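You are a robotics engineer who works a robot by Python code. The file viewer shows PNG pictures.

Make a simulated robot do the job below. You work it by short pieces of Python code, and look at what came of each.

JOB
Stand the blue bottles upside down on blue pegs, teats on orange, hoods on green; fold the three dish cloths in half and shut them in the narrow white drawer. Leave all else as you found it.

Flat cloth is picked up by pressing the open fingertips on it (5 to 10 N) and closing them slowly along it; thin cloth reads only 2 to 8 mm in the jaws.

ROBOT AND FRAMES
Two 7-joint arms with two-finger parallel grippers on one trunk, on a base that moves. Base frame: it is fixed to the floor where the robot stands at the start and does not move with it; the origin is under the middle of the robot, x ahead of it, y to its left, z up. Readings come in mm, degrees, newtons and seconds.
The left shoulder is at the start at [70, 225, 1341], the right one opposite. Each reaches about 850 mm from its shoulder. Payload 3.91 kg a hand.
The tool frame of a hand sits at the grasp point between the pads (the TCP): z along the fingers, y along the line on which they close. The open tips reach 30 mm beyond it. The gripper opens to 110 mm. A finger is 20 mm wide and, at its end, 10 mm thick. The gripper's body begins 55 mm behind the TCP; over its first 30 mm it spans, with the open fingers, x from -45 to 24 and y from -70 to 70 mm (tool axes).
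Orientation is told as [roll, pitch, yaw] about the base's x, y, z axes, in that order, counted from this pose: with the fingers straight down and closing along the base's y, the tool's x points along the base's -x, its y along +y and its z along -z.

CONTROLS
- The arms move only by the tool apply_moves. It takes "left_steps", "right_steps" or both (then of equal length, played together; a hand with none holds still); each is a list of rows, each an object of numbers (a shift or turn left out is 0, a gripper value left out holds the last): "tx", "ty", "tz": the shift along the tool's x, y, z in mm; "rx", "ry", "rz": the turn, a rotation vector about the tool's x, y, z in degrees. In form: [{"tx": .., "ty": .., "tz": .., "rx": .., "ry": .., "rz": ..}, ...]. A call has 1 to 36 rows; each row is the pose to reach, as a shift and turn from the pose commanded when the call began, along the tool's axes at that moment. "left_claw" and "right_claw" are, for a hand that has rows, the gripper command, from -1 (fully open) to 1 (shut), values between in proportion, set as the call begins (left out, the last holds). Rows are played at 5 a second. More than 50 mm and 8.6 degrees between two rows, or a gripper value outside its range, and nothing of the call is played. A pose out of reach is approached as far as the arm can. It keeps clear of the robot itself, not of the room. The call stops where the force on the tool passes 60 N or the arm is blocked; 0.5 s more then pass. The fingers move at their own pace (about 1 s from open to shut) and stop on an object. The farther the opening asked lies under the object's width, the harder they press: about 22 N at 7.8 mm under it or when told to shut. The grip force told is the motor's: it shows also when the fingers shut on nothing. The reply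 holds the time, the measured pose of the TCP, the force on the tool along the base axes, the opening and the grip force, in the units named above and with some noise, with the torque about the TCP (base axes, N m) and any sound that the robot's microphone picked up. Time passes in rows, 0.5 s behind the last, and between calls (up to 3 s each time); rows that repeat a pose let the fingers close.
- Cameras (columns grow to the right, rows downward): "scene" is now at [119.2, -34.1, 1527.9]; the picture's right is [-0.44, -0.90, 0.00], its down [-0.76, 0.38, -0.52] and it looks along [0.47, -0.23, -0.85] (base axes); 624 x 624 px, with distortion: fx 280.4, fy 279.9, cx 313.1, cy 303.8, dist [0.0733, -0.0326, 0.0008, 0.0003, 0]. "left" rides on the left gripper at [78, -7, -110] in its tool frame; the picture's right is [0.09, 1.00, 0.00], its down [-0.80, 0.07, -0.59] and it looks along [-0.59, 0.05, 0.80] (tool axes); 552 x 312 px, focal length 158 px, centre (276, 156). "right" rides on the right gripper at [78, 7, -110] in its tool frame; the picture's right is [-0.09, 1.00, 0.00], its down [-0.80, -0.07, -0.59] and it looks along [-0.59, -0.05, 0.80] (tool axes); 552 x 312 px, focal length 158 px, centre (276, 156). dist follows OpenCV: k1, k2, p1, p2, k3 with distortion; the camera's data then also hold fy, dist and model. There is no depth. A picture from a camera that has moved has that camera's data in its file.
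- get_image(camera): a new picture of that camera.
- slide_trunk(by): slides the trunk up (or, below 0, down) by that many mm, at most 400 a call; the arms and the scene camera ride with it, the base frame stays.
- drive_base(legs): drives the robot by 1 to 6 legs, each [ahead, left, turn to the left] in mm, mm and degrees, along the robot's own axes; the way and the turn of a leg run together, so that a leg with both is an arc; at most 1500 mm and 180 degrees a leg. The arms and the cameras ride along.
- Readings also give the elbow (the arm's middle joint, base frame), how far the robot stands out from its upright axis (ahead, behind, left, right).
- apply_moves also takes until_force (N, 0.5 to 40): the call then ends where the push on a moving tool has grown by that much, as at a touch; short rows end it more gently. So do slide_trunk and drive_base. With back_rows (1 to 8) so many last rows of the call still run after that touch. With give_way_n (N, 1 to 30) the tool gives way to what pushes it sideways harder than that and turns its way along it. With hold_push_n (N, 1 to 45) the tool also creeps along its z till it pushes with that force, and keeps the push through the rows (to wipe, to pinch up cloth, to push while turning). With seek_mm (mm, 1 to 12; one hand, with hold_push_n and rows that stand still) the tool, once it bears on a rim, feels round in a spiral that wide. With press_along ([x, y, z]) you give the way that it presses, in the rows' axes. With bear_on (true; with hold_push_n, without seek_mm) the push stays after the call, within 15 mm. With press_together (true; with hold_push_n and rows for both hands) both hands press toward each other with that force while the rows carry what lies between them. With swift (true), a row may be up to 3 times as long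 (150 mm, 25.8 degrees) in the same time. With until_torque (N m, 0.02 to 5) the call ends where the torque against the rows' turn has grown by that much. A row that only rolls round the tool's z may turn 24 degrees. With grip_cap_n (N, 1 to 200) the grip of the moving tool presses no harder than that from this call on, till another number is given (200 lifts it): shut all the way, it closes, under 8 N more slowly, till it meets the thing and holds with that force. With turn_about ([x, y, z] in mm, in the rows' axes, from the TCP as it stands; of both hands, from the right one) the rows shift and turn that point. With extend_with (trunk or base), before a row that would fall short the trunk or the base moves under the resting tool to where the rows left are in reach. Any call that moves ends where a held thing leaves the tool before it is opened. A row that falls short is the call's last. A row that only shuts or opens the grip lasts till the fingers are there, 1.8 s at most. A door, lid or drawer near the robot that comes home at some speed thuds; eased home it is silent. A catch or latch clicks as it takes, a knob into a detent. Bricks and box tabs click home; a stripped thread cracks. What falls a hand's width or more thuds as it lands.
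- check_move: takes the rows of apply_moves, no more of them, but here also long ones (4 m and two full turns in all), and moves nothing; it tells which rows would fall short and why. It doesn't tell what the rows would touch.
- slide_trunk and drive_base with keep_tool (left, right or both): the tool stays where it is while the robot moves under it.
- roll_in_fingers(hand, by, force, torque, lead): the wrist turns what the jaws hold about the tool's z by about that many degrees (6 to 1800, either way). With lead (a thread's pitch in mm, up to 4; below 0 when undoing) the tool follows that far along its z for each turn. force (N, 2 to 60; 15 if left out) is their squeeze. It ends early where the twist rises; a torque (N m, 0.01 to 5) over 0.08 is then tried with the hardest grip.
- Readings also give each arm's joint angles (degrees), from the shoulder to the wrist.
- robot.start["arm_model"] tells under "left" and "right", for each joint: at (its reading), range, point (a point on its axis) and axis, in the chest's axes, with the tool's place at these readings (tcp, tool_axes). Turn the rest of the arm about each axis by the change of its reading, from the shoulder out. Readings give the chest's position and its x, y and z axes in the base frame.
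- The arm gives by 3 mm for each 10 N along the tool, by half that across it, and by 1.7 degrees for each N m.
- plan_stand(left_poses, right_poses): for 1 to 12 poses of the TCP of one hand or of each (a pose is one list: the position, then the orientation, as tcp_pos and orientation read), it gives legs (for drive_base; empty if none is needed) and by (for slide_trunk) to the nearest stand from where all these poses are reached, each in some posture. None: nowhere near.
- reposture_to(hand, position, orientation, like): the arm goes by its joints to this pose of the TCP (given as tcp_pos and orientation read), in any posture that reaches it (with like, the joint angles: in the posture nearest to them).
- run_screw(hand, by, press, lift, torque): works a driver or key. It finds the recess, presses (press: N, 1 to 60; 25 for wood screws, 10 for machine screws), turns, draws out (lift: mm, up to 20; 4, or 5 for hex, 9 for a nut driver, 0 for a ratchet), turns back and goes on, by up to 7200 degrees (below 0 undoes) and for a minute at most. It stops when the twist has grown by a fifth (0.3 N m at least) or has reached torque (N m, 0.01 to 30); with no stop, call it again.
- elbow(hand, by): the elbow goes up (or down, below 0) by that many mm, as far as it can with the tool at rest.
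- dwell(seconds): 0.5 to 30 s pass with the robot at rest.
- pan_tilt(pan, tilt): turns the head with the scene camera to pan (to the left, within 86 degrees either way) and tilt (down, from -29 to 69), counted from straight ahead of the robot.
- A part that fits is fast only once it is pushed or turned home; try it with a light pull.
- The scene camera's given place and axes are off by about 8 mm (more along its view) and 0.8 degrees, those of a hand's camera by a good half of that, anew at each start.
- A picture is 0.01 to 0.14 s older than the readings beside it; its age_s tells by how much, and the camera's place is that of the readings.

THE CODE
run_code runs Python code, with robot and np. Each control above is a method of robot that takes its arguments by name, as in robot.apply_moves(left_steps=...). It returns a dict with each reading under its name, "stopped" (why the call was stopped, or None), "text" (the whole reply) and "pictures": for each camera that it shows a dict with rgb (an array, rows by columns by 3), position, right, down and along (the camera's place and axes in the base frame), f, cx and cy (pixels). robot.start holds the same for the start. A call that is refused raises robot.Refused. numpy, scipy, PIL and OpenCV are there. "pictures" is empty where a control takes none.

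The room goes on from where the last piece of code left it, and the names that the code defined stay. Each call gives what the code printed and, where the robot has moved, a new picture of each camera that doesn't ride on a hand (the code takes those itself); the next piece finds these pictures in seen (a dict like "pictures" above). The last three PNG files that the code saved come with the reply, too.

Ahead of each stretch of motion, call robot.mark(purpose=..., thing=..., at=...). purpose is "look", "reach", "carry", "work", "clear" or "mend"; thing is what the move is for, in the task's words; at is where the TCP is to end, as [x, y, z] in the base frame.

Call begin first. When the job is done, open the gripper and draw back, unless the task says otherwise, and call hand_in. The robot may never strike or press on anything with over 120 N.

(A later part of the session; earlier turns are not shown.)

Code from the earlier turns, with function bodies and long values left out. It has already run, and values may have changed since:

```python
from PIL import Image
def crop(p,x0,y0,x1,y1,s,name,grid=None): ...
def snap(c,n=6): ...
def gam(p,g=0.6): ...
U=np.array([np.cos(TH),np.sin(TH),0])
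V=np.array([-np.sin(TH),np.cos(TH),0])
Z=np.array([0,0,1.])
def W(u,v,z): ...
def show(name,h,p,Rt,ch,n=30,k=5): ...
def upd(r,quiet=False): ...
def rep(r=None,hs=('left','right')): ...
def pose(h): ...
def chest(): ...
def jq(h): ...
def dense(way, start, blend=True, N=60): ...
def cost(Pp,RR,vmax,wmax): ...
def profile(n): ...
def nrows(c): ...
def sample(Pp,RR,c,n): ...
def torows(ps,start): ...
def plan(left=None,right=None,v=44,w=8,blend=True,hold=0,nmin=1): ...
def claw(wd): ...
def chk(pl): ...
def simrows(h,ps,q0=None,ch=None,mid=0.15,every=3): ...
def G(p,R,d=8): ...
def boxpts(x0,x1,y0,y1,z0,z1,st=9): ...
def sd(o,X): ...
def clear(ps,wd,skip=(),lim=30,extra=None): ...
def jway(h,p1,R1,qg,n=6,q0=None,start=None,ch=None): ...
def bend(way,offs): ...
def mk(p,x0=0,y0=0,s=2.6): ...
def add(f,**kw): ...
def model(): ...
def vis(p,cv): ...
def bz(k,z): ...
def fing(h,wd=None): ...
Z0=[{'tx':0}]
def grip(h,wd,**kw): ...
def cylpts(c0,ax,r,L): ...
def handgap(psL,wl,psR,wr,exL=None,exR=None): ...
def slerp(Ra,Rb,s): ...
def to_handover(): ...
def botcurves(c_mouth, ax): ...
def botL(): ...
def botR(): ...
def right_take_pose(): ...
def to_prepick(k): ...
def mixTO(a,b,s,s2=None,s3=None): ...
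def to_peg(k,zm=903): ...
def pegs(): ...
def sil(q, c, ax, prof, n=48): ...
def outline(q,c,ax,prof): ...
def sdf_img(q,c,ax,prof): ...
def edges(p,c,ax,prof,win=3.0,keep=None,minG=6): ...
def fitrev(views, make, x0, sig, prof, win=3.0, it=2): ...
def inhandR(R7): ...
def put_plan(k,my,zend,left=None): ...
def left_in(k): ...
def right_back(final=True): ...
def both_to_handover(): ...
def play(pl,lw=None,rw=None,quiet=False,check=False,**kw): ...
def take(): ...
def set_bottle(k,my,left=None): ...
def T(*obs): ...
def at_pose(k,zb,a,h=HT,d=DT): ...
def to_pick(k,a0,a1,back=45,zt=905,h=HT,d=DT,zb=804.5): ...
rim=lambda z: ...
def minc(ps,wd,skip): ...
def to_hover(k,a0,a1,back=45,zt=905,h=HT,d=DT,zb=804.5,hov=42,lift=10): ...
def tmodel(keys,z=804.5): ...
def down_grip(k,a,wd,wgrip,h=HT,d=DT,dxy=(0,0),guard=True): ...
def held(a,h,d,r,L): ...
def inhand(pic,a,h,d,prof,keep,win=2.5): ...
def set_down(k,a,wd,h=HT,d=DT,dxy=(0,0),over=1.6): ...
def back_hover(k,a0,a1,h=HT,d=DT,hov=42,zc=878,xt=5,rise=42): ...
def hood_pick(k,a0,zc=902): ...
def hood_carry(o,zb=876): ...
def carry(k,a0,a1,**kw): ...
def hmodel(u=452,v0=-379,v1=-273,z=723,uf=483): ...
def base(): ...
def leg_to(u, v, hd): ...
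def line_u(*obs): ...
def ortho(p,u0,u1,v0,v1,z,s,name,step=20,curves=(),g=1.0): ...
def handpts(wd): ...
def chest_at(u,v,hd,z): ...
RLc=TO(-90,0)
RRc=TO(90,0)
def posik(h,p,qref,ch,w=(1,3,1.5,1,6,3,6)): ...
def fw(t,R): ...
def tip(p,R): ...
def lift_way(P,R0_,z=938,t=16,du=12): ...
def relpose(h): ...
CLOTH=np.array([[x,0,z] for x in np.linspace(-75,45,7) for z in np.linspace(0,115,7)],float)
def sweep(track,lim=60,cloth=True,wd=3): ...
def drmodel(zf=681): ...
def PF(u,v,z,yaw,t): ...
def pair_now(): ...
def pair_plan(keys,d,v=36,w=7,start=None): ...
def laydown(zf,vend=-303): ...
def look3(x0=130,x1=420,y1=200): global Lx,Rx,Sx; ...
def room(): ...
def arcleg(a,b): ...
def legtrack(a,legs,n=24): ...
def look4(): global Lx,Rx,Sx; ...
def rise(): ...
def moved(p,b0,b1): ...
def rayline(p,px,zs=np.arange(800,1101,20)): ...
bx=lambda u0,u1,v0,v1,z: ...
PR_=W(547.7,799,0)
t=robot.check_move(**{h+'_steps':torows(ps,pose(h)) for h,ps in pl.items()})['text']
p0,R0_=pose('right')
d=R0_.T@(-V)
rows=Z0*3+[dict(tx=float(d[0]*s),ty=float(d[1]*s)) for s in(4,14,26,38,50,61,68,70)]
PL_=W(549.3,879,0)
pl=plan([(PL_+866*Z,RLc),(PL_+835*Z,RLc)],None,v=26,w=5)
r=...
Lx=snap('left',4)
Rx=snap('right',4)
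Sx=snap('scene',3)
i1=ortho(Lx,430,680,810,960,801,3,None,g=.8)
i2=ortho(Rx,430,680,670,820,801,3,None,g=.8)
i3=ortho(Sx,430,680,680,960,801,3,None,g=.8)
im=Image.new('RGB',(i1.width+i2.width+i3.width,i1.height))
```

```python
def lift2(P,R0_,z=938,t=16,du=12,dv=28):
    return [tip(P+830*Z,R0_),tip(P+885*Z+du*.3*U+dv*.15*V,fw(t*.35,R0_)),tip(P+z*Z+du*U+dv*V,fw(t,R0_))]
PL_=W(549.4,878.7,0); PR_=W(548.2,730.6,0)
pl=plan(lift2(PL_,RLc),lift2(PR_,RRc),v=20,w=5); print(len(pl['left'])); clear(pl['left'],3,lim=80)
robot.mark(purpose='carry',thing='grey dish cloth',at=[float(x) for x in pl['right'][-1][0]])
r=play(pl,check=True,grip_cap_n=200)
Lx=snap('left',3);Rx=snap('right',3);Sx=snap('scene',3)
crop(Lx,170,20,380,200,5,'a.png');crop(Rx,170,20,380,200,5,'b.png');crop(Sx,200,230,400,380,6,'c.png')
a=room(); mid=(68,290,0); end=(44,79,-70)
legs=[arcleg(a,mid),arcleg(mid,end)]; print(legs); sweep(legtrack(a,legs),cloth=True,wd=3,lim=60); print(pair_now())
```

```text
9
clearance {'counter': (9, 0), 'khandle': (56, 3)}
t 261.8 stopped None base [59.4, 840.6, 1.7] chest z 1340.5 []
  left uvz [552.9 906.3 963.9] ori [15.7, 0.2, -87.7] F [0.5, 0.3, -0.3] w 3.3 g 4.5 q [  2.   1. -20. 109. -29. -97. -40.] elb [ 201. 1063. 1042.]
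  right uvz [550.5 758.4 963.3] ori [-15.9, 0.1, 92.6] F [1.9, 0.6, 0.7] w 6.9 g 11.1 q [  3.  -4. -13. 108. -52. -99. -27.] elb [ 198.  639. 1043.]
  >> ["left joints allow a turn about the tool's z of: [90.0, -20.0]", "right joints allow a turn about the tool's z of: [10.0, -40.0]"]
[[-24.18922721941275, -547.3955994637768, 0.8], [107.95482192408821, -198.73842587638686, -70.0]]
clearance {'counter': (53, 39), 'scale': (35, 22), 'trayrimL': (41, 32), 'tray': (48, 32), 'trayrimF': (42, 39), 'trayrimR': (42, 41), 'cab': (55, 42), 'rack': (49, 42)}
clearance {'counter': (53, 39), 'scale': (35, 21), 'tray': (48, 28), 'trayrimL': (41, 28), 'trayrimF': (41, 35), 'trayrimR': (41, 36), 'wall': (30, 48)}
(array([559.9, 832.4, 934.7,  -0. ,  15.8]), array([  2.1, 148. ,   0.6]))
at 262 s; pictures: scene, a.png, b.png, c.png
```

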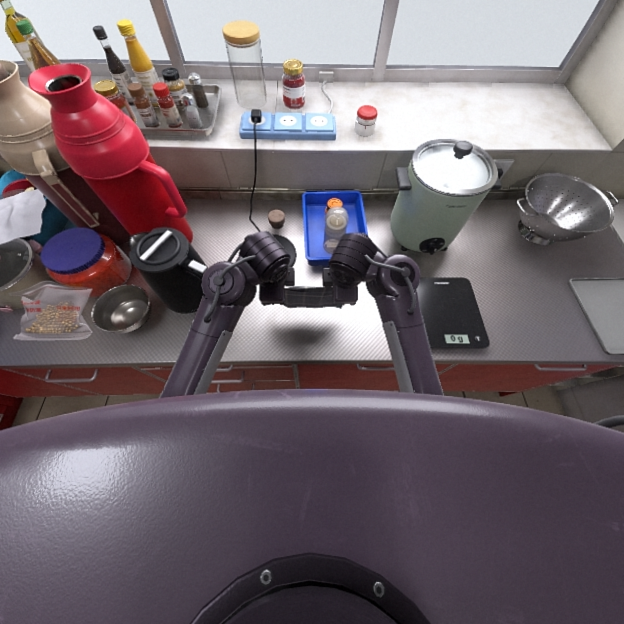

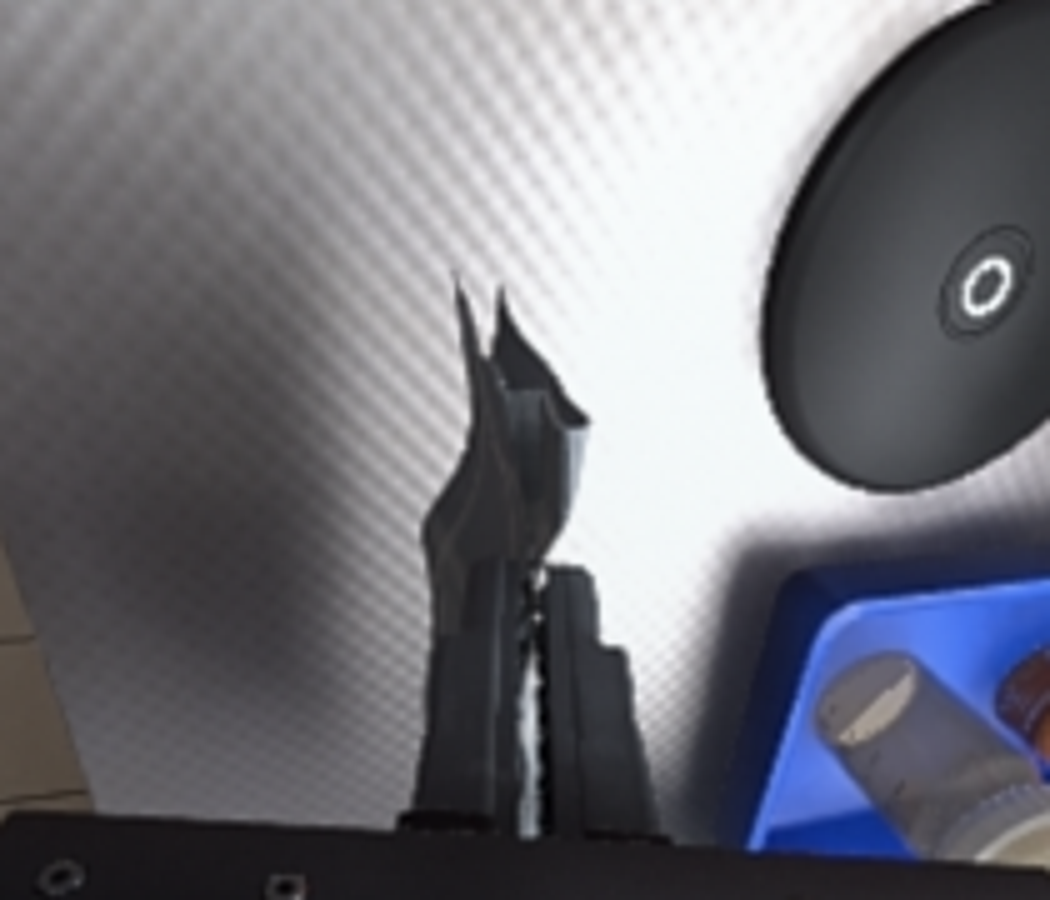

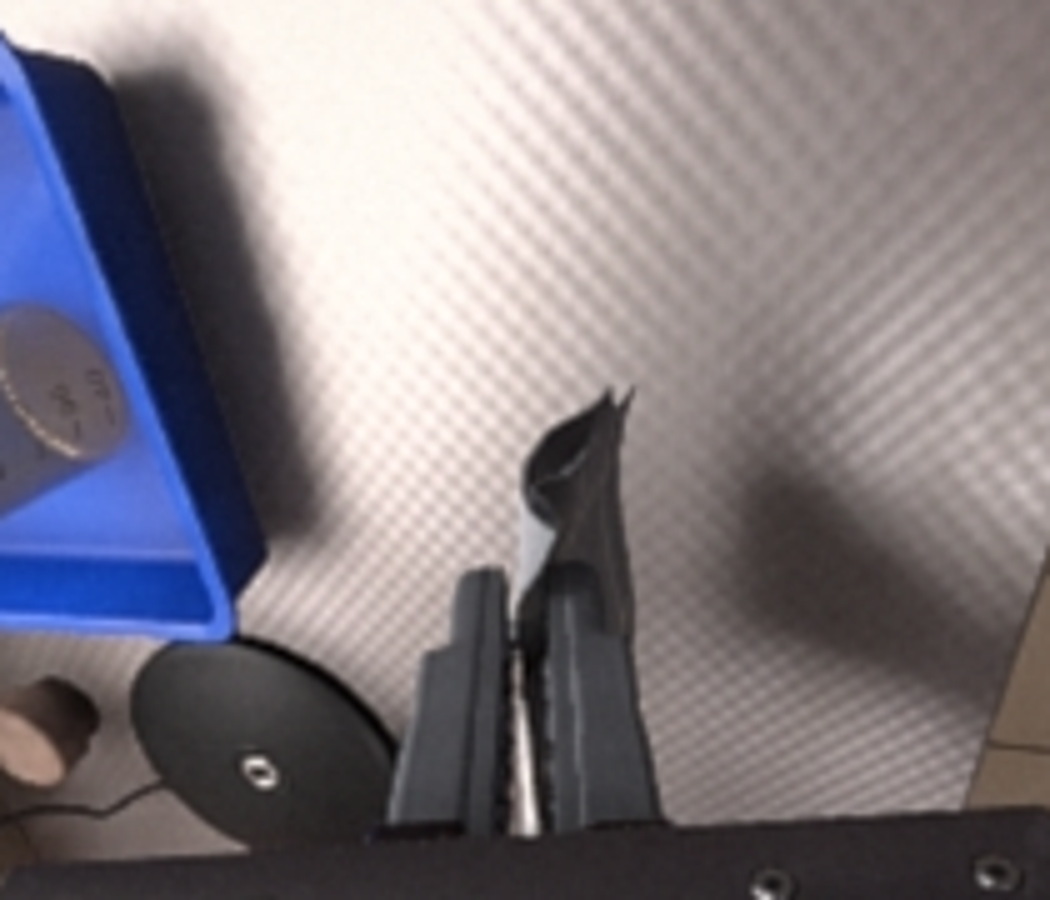

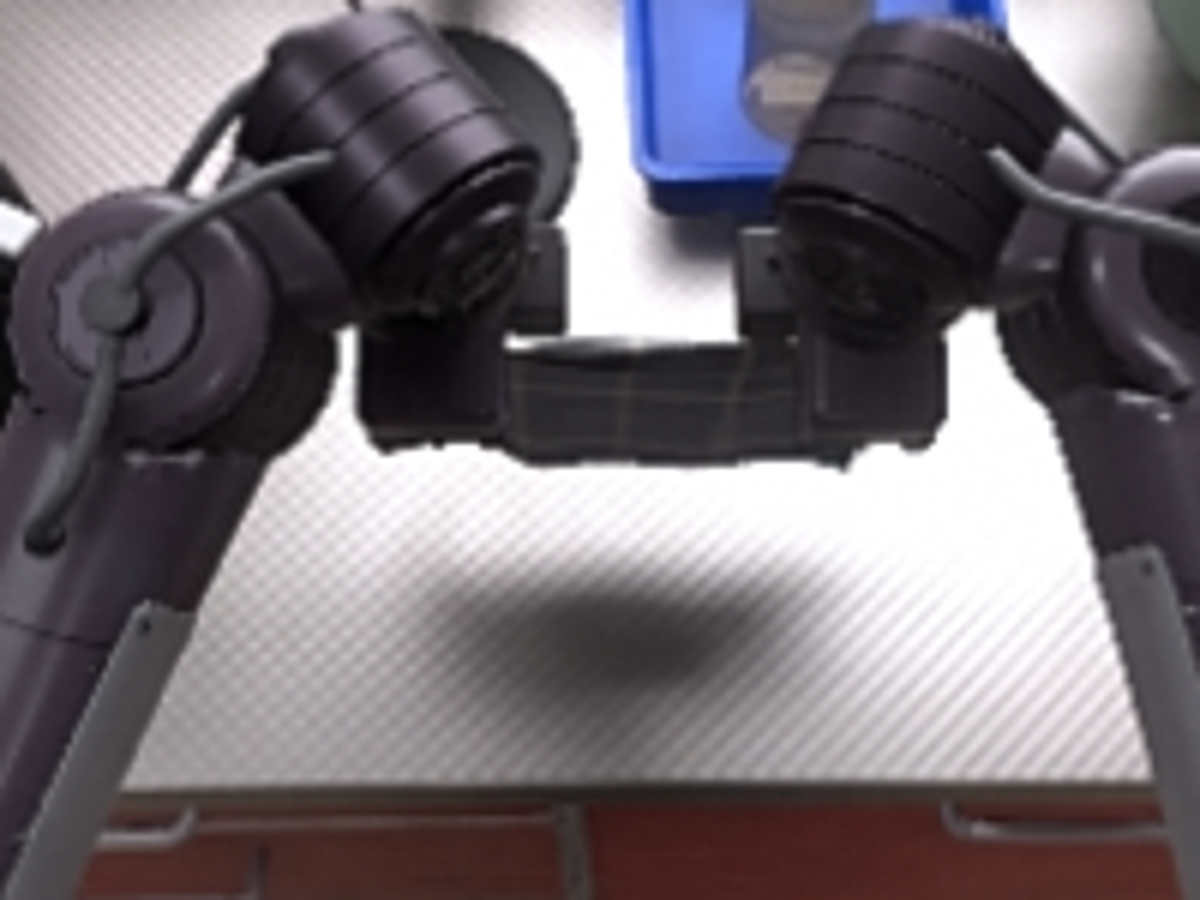

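```python
robot.mark(purpose='carry',thing='grey dish cloth',at=[float(x) for x in W(236,-386,822)])
r=upd(robot.drive_base(legs=legs)); print(room()); print(pair_now())
s0,dpair=pair_now(); dpair[2]=0; YD=-89.5
pl=pair_plan([(298,-380,897,YD+2,16),(307,-389,846,YD,17),(307,-394,792,YD,18)],dpair,v=30)
print(len(pl['left'])); clear(pl['left'],7,lim=50); clear(pl['right'],7,lim=50); clear(pl['right'],7,lim=50,extra=CLOTH)
t=robot.check_move(**{h+'_steps':torows(ps,pose(h)) for h,ps in pl.items()})['text']; print(t)
simrows('left',pl['left'],mid=0); simrows('right',pl['right'],mid=0)
look3()
```

```text
t 268.5 stopped None base [40.2, 83.9, -67.1] chest z 1340.4 []
  left uvz [ 271.7 -320.4  963.7] ori [15.7, 0.1, -156.8] F [1.0, 0.8, 0.0] w 3.3 g 4.5 q [  2.   1. -20. 109. -29. -97. -40.] elb [ 292.   64. 1042.]
  right uvz [ 132.3 -371.5  963.1] ori [-15.9, 0.1, 23.5] F [1.2, -2.5, 1.0] w 6.3 g 10.2 q [  3.  -4. -13. 108. -52. -99. -27.] elb [-105.  -85. 1043.]
[ 43.8  82.1 -69.6]
(array([ 204.9, -353.6,  934.5,  -69.2,   15.8]), array([  1.7, 148.5,   0.6]))
9
clearance {'wall': (26, 7), 'blue1': (25, 8), 'drR': (29, 8)}
clearance {'wall': (27, 8), 'drR': (29, 8), 'drF': (36, 8)}
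clearance {'wall': (27, 8), 'drF': (1, 8), 'drR': (6, 8), 'drB': (30, 8)}
every row is in reach
0 [ 284.2 -324.7  963.2] [  3.   0. -18. 108. -30. -96. -44.] dq 3 err 0 elb [ 291.   60. 1042.] wr [ 267. -276. 1146.]
3 [ 364.6 -361.9  935.3] [  9.  -3.  -1.  95. -39. -89. -65.] dq 7 err 0 elb [ 290.   23. 1048.] wr [ 360. -310. 1118.]
6 [ 381.2 -382.9  850.8] [ 13.   6.  -8.  78. -34. -70. -68.] dq 6 err 0 elb [ 339.   21. 1054.] wr [ 381. -326. 1032.]
8 [ 381.2 -384.9  820.8] [ 14.   8. -12.  73. -30. -64. -68.] dq 2 err 0 elb [ 348.   21. 1056.] wr [ 381. -326. 1002.]
0 [ 143.6 -372.3  962.8] [  5.  -4. -15. 105. -51. -99. -25.] dq 3 err 0 elb [-101.  -95. 1044.] wr [ 126. -323. 1146.]
3 [ 216.6 -374.5  934.9] [ 18.  -1. -33.  89. -39. -94.  -4.] dq 8 err 0 elb [ -89. -158. 1060.] wr [ 212. -322. 1118.]
6 [ 232.7 -382.5  850.3] [ 26.   4. -48.  72. -30. -79.   6.] dq 6 err 0 elb [ -94. -198. 1076.] wr [ 232. -326. 1032.]
8 [ 232.7 -384.6  820.3] [ 28.   4. -53.  67. -26. -73.   6.] dq 2 err 0 elb [ -91. -206. 1081.] wr [ 232. -326. 1001.]
at 269 s; pictures: scene, a.png, b.png, c.png
```

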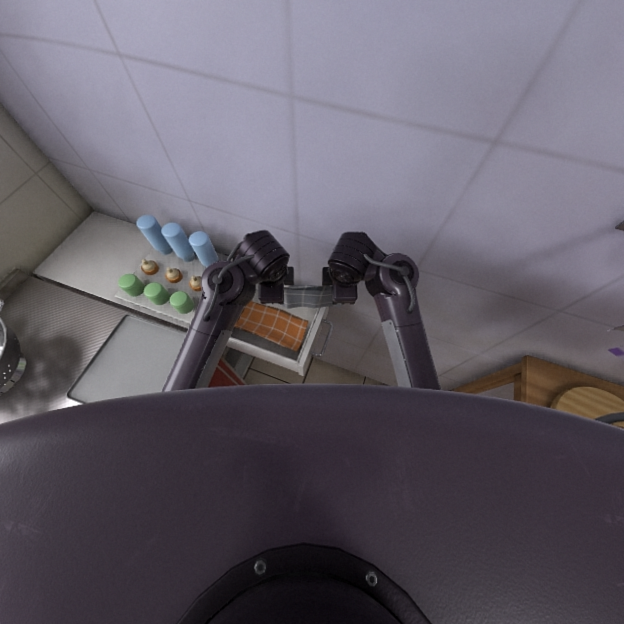

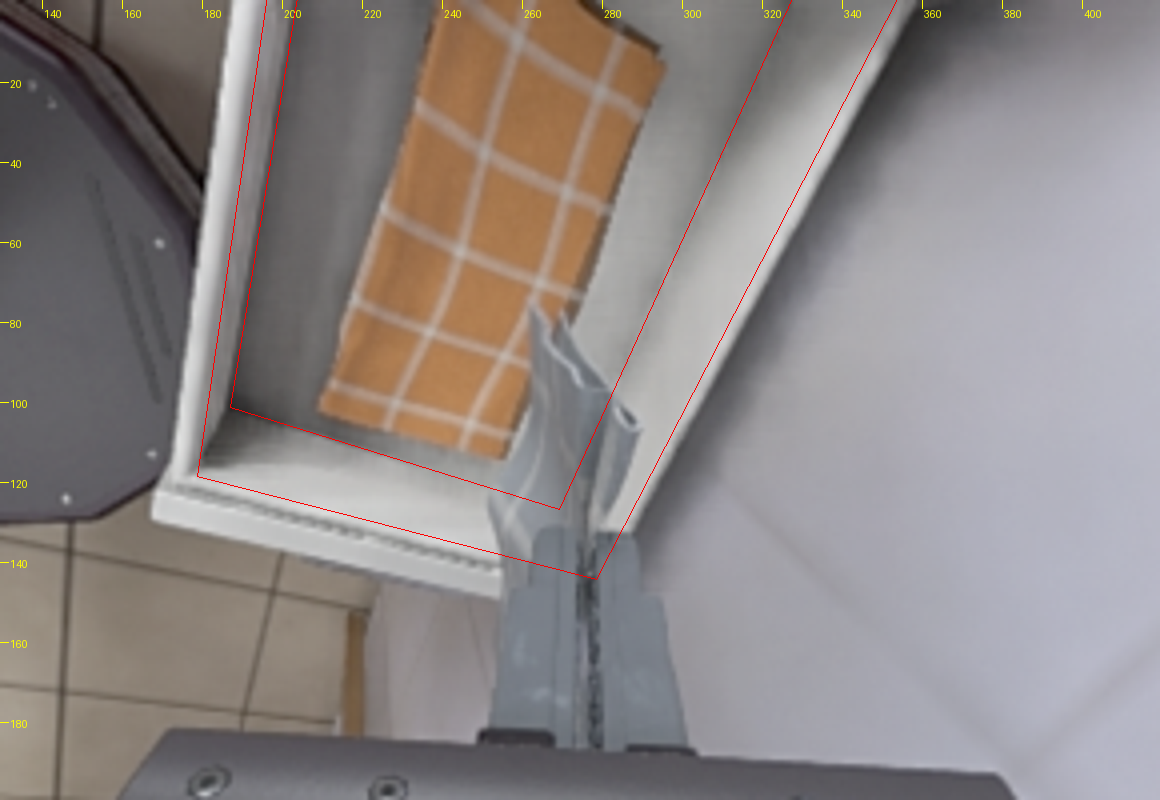

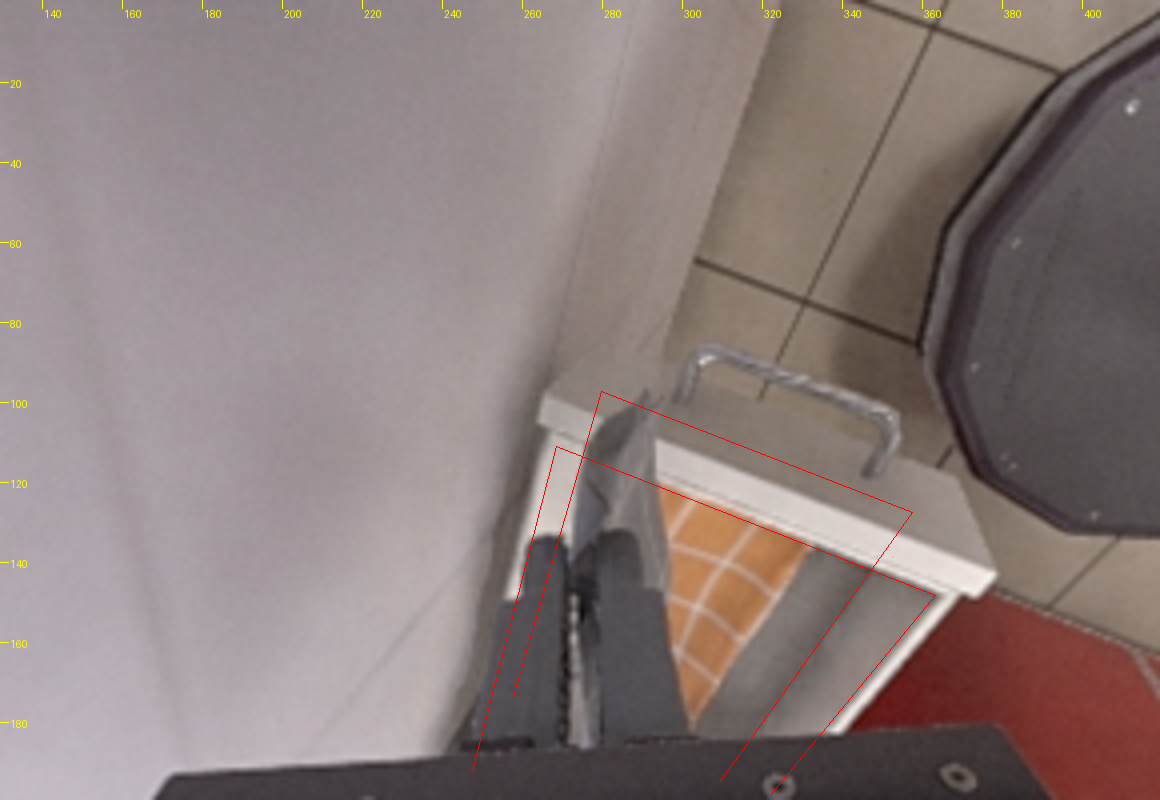

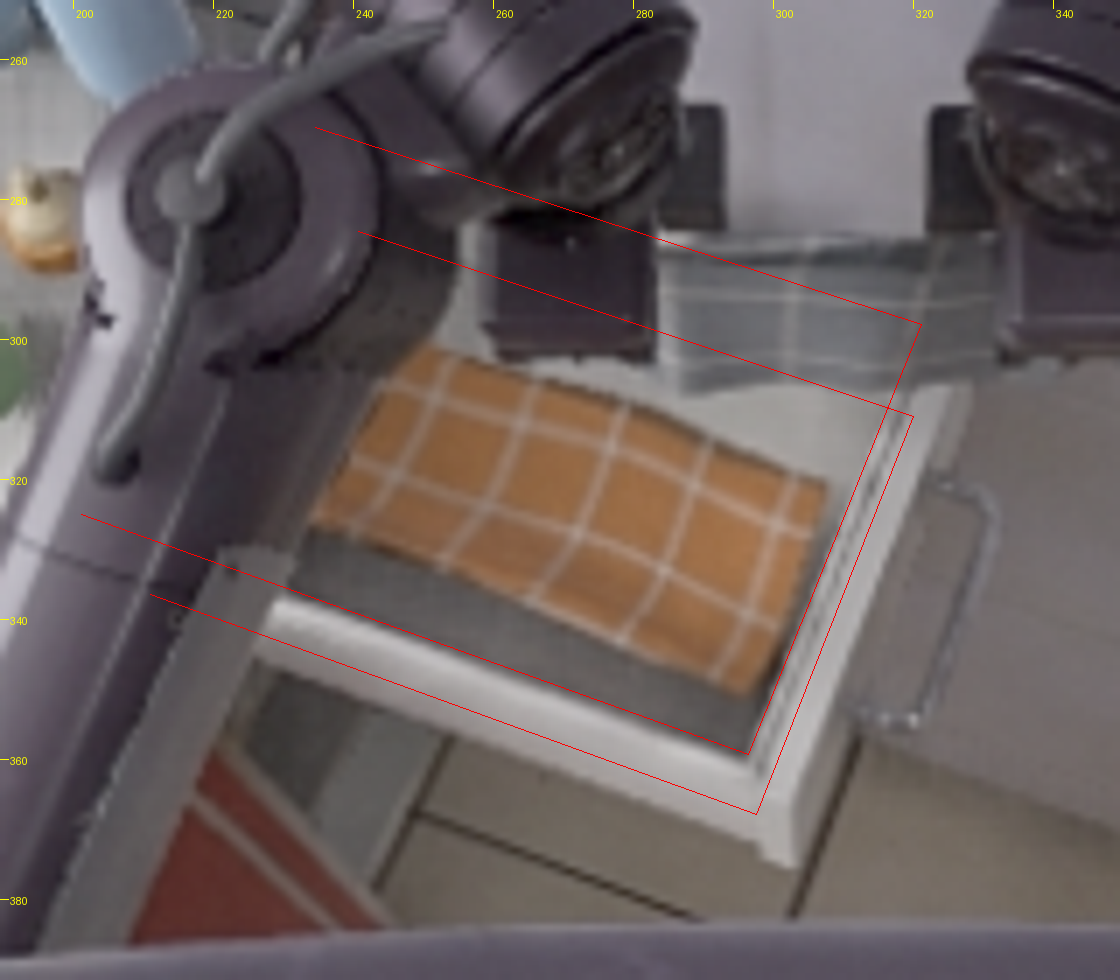

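```python
YD=-90.2
pl=pair_plan([(300,-380,897,YD+2,16),(308,-388,846,YD,17),(308,-393,790,YD,18)],dpair,v=30)
print(len(pl['left'])); clear(pl['left'],7,lim=50); clear(pl['right'],7,lim=50)
robot.mark(purpose='carry',thing='grey dish cloth',at=[float(x) for x in pl['right'][-1][0]])
r=play(pl,check=True); print(pair_now())
Lx=snap('left',6);Rx=snap('right',6);Sx=snap('scene',6)
crop(gam(Lx,.6),160,50,330,190,7,'a.png'); crop(gam(Rx,.6),230,70,400,190,7,'b.png'); crop(gam(Sx,.6),130,220,335,370,6,'c.png')
```

```text
10
clearance {'wall': (27, 9), 'blue1': (23, 9), 'drR': (28, 9)}
clearance {'wall': (29, 9), 'drF': (37, 9), 'drR': (29, 9)}
t 272.1 stopped None base [40.2, 83.9, -67.1] chest z 1340.7 []
  left uvz [ 382.1 -385.   818.8] ori [18.0, 0.0, -177.7] F [1.2, 1.9, 0.6] w 3.3 g 4.6 q [ 14.   8. -12.  73. -31. -64. -69.] elb [ 347.   23. 1056.]
  right uvz [ 233.7 -383.3  817.9] ori [-18.0, 0.2, 2.2] F [2.1, -1.7, 1.1] w 2.3 g 22.2 q [ 25.   3. -52.  68. -18. -75.  -2.] elb [ -93. -193. 1075.]
  >> ["left joints allow a turn about the tool's z of: [210.0, -80.0]", "right joints allow a turn about the tool's z of: [100.0, -280.0]"]
(array([ 307.8, -393.4,  789.8,  -90.2,   18. ]), array([  1.1, 148.5,   0.9]))
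at 272 s; pictures: scene, a.png, b.png, c.png
```

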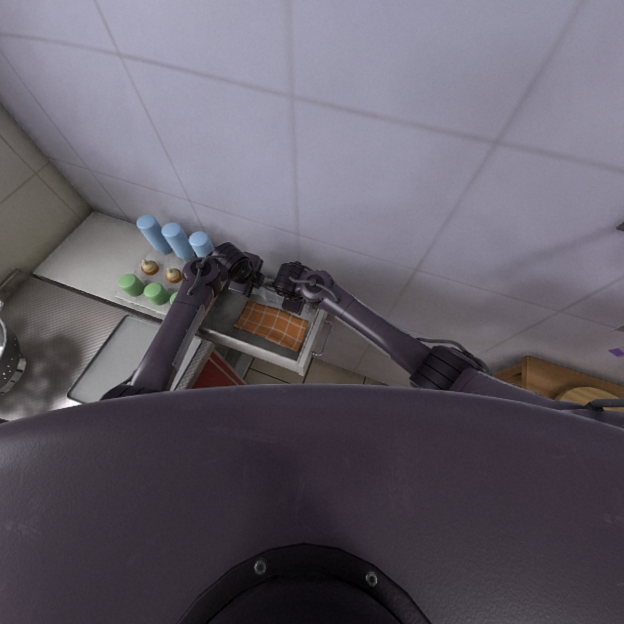

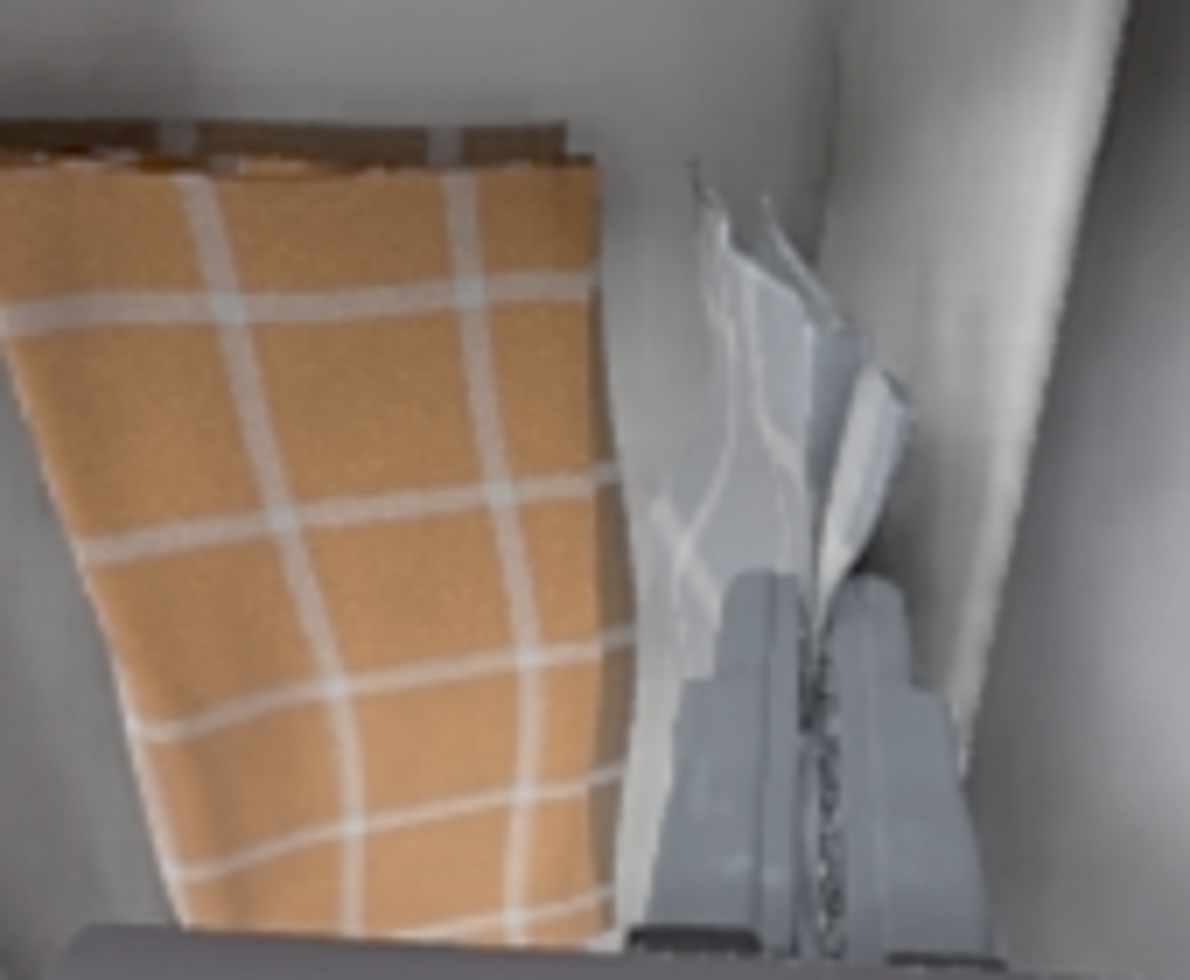

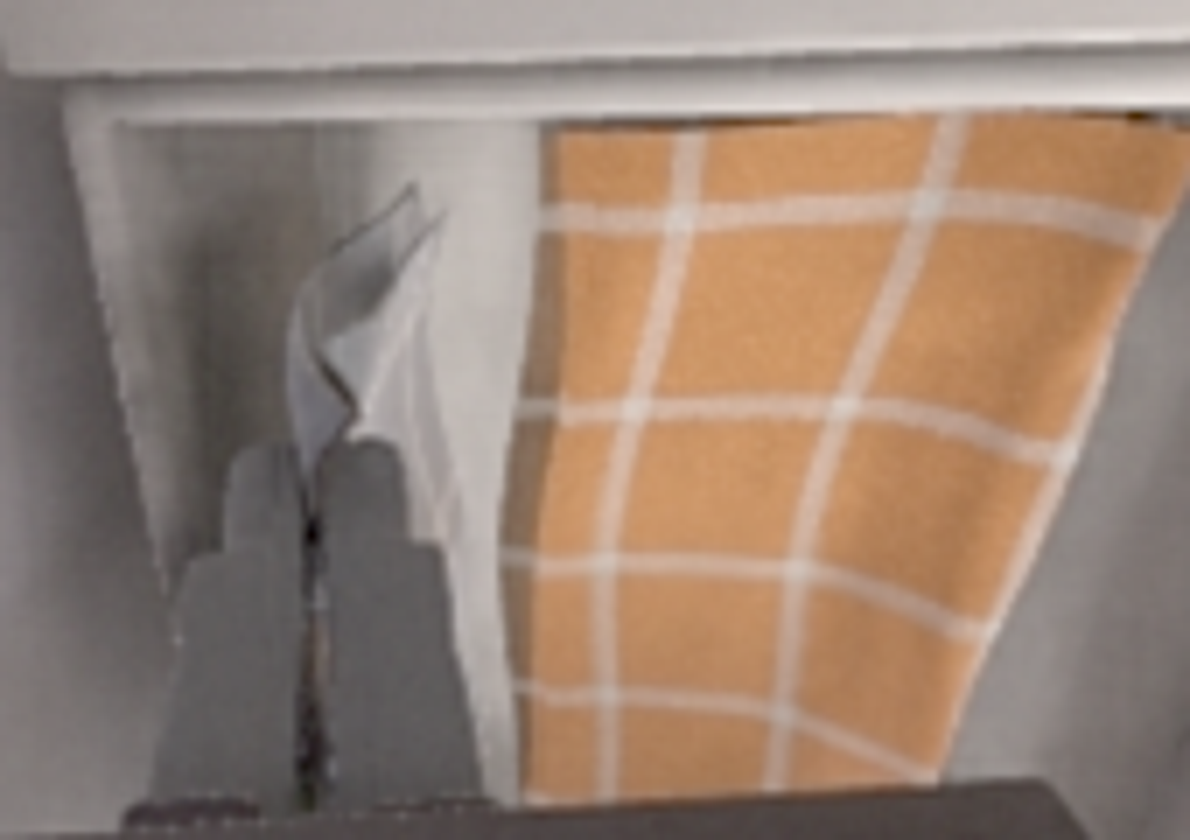

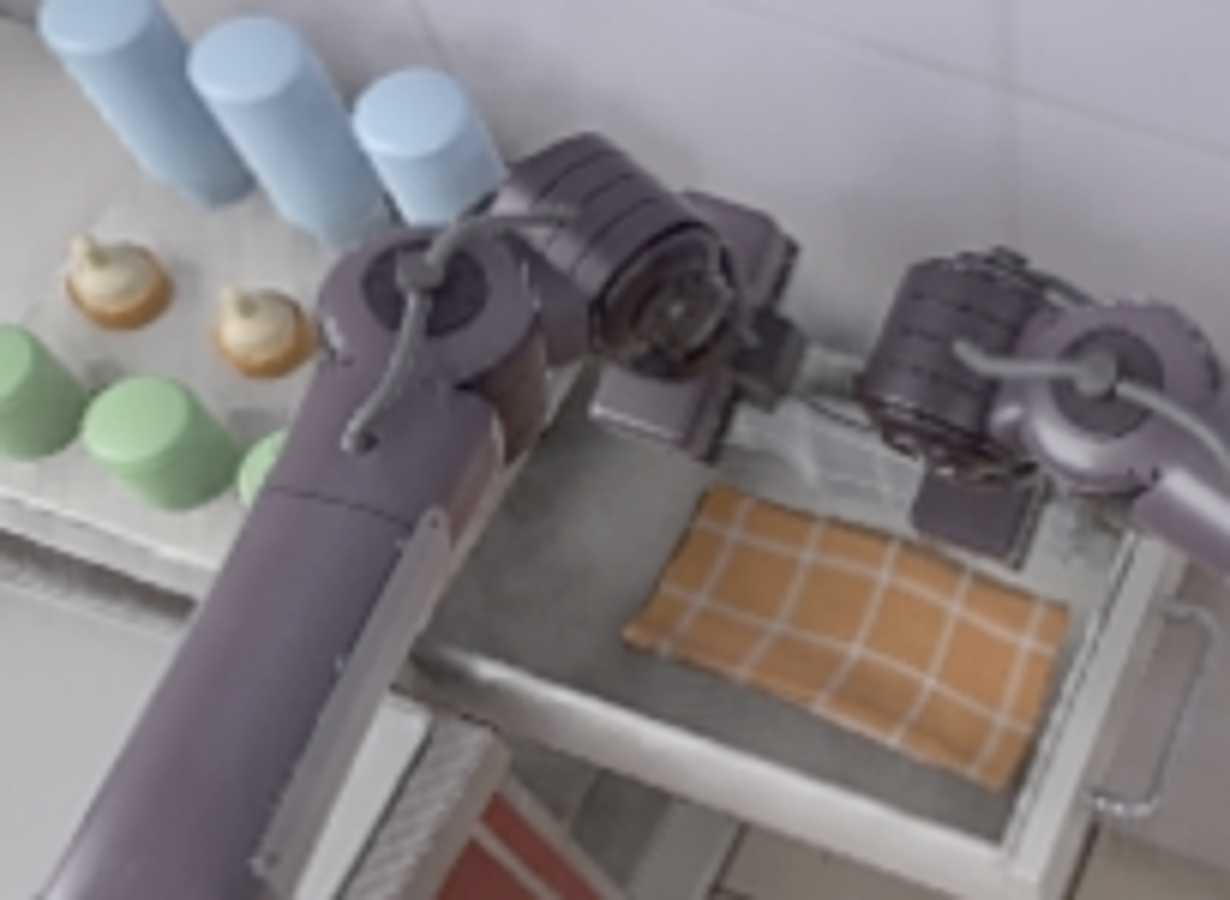

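```python
pl=pair_plan([(308,-393,768,YD,18),(308,-382,759,YD,16),(308,-354,749,YD,11),(308,-324,732,YD,5),(308,-297,706,YD,0)],dpair,v=12,w=4)
print(len(pl['left'])); clear(pl['left'],3,lim=40); clear(pl['right'],3,lim=40)
robot.mark(purpose='work',thing='grey dish cloth',at=[float(x) for x in pl['right'][-1][0]])
r=play(pl,check=True); print(pair_now())
look4()
```

```text
14
clearance {'wall': (26, 0), 'blue1': (23, 2), 'drR': (22, 1), 'gr1': (25, 13), 'tnor1': (35, 10), 'tor1': (22, 13), 'rack': (24, 13), 'drL': (18, 13), 'drB': (25, 13), 'cab': (34, 13)}
clearance {'wall': (28, 0), 'drR': (24, 1), 'drF': (25, 13), 'drL': (17, 13), 'drB': (25, 13)}
t 275.4 stopped None base [40.2, 83.9, -67.1] chest z 1340.2 []
  left uvz [ 382.5 -297.7  735.9] ori [0.0, -0.2, -177.6] F [1.0, 0.1, -0.2] w 3.3 g 5.0 q [ 12.   8. -12.  63. -32. -70. -70.] elb [ 344.   31. 1053.]
  right uvz [ 234.4 -295.2  736.4] ori [0.0, -0.2, 2.4] F [0.8, -1.3, 0.2] w 2.3 g 21.8 q [ 19.  -6. -42.  54. -24. -69.  -5.] elb [ -64. -149. 1063.]
  >> ["left joints allow a turn about the tool's z of: [210.0, -120.0]", "right joints allow a turn about the tool's z of: [20.0, -270.0]"]
(array([ 308.5, -296.4,  706.2,  -90.1,    0. ]), array([  2.2, 147.8,  -0.5]))
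at 275 s; pictures: scene, a.png, b.png, c.png
```

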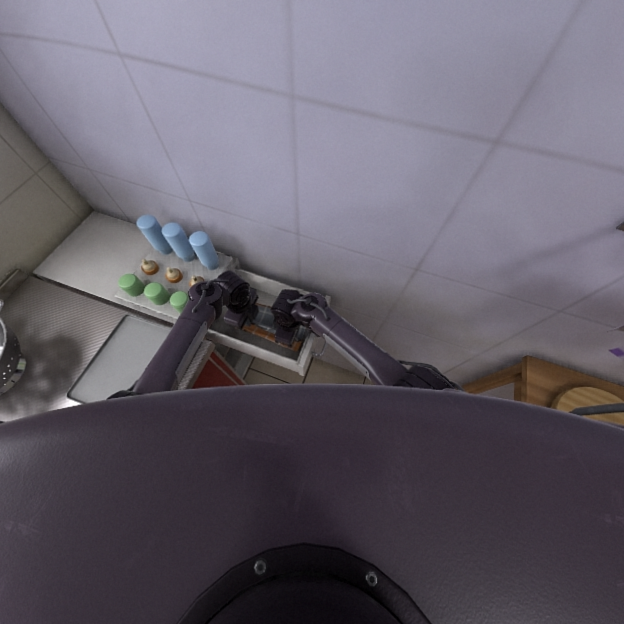

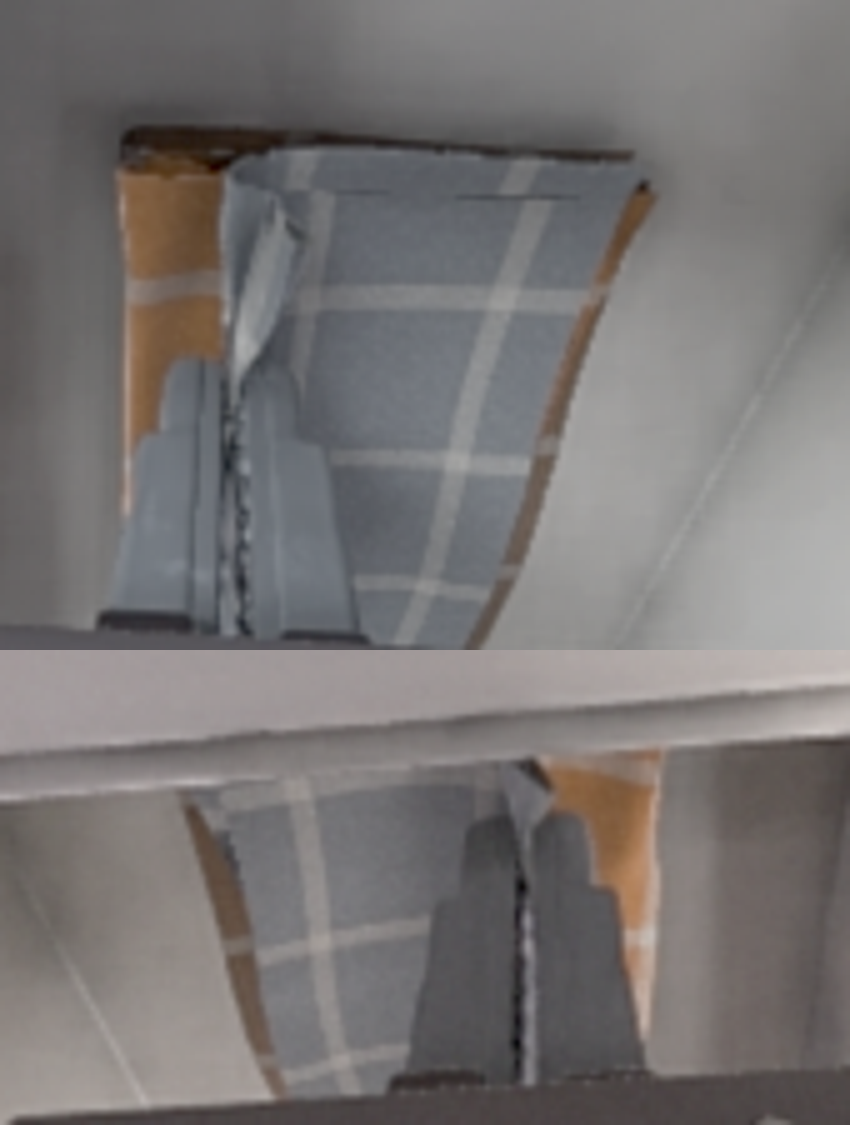

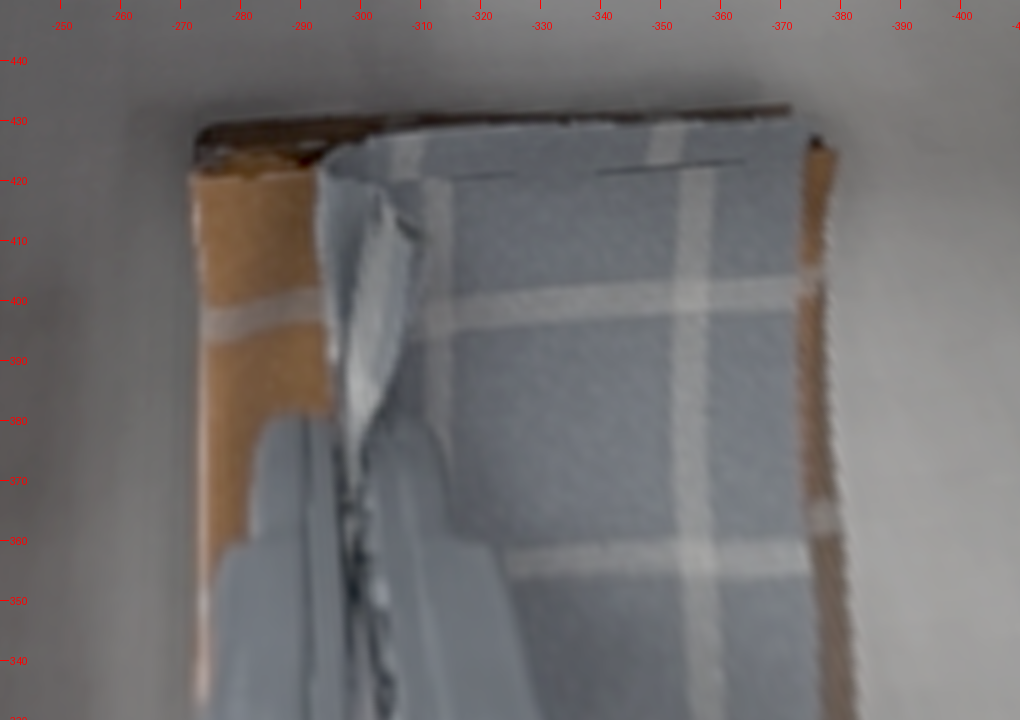

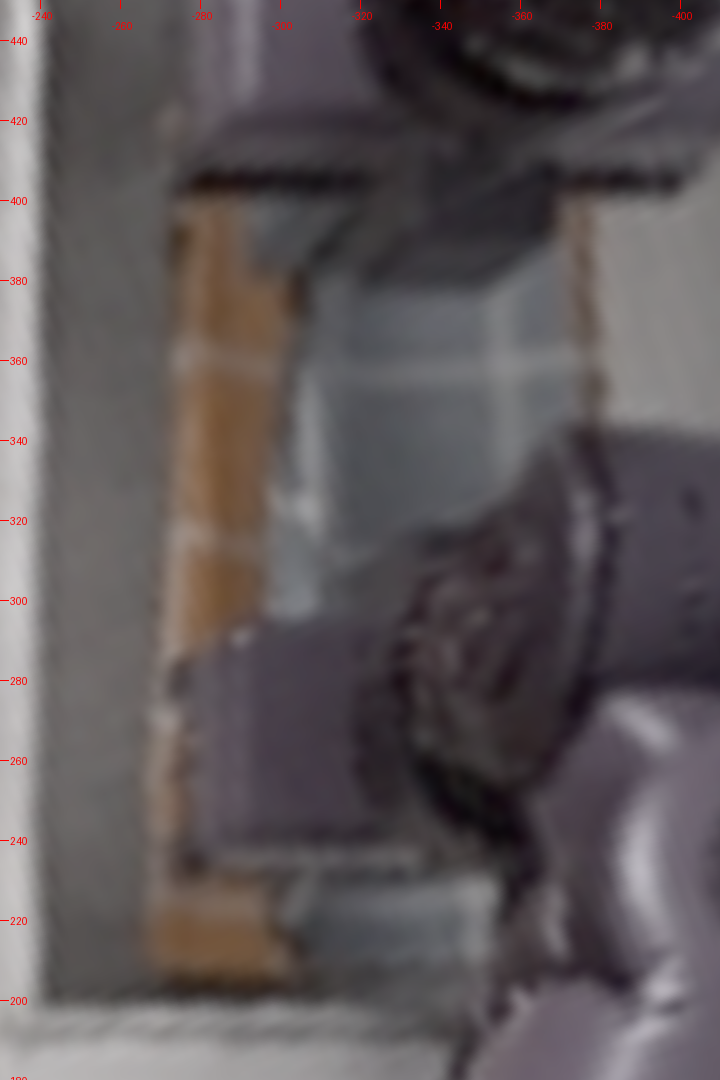

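```python
s=pair_now()[0]
pl=pair_plan([(s[0],-278,709,YD,0)],dpair,v=7,w=4)
for h in pl: pl[h]=[pose(h)]+pl[h]
print(len(pl['left'])); clear(pl['left'],50,lim=40); clear(pl['right'],50,lim=40)
robot.mark(purpose='clear',thing='grey dish cloth',at=[float(x) for x in pl['right'][-1][0]])
r=play(pl,lw=50,rw=50,check=True)
look4()
```

```text
5
clearance {'cab': (33, 0), 'gr1': (17, 4), 'tor1': (21, 0), 'tnor1': (35, 0), 'rack': (23, 0), 'drL': (16, 4), 'drB': (25, 0), 'counter': (29, 4), 'trayrimR': (35, 4), 'trayrimF': (39, 4)}
clearance {'drL': (14, 4), 'drF': (26, 1), 'drB': (25, 0)}
t 277.7 stopped None base [40.2, 83.9, -67.1] chest z 1340.2 []
  left uvz [ 382.7 -279.6  739.2] ori [-0.2, 0.1, -177.5] F [0.5, 1.6, -0.4] w 50.2 g 0.1 q [  8.   9. -11.  68. -33. -72. -69.] elb [ 342.   50. 1049.]
  right uvz [ 234.4 -277.7  738.6] ori [0.1, 0.0, 2.4] F [0.3, -1.1, -0.2] w 50.5 g 0.0 q [ 16.  -5. -44.  57. -24. -71.  -4.] elb [ -70. -140. 1059.]
  >> ["left joints allow a turn about the tool's z of: [210.0, -130.0]", "right joints allow a turn about the tool's z of: [40.0, -280.0]"]
at 278 s; pictures: scene, a.png, b.png, c.png
```

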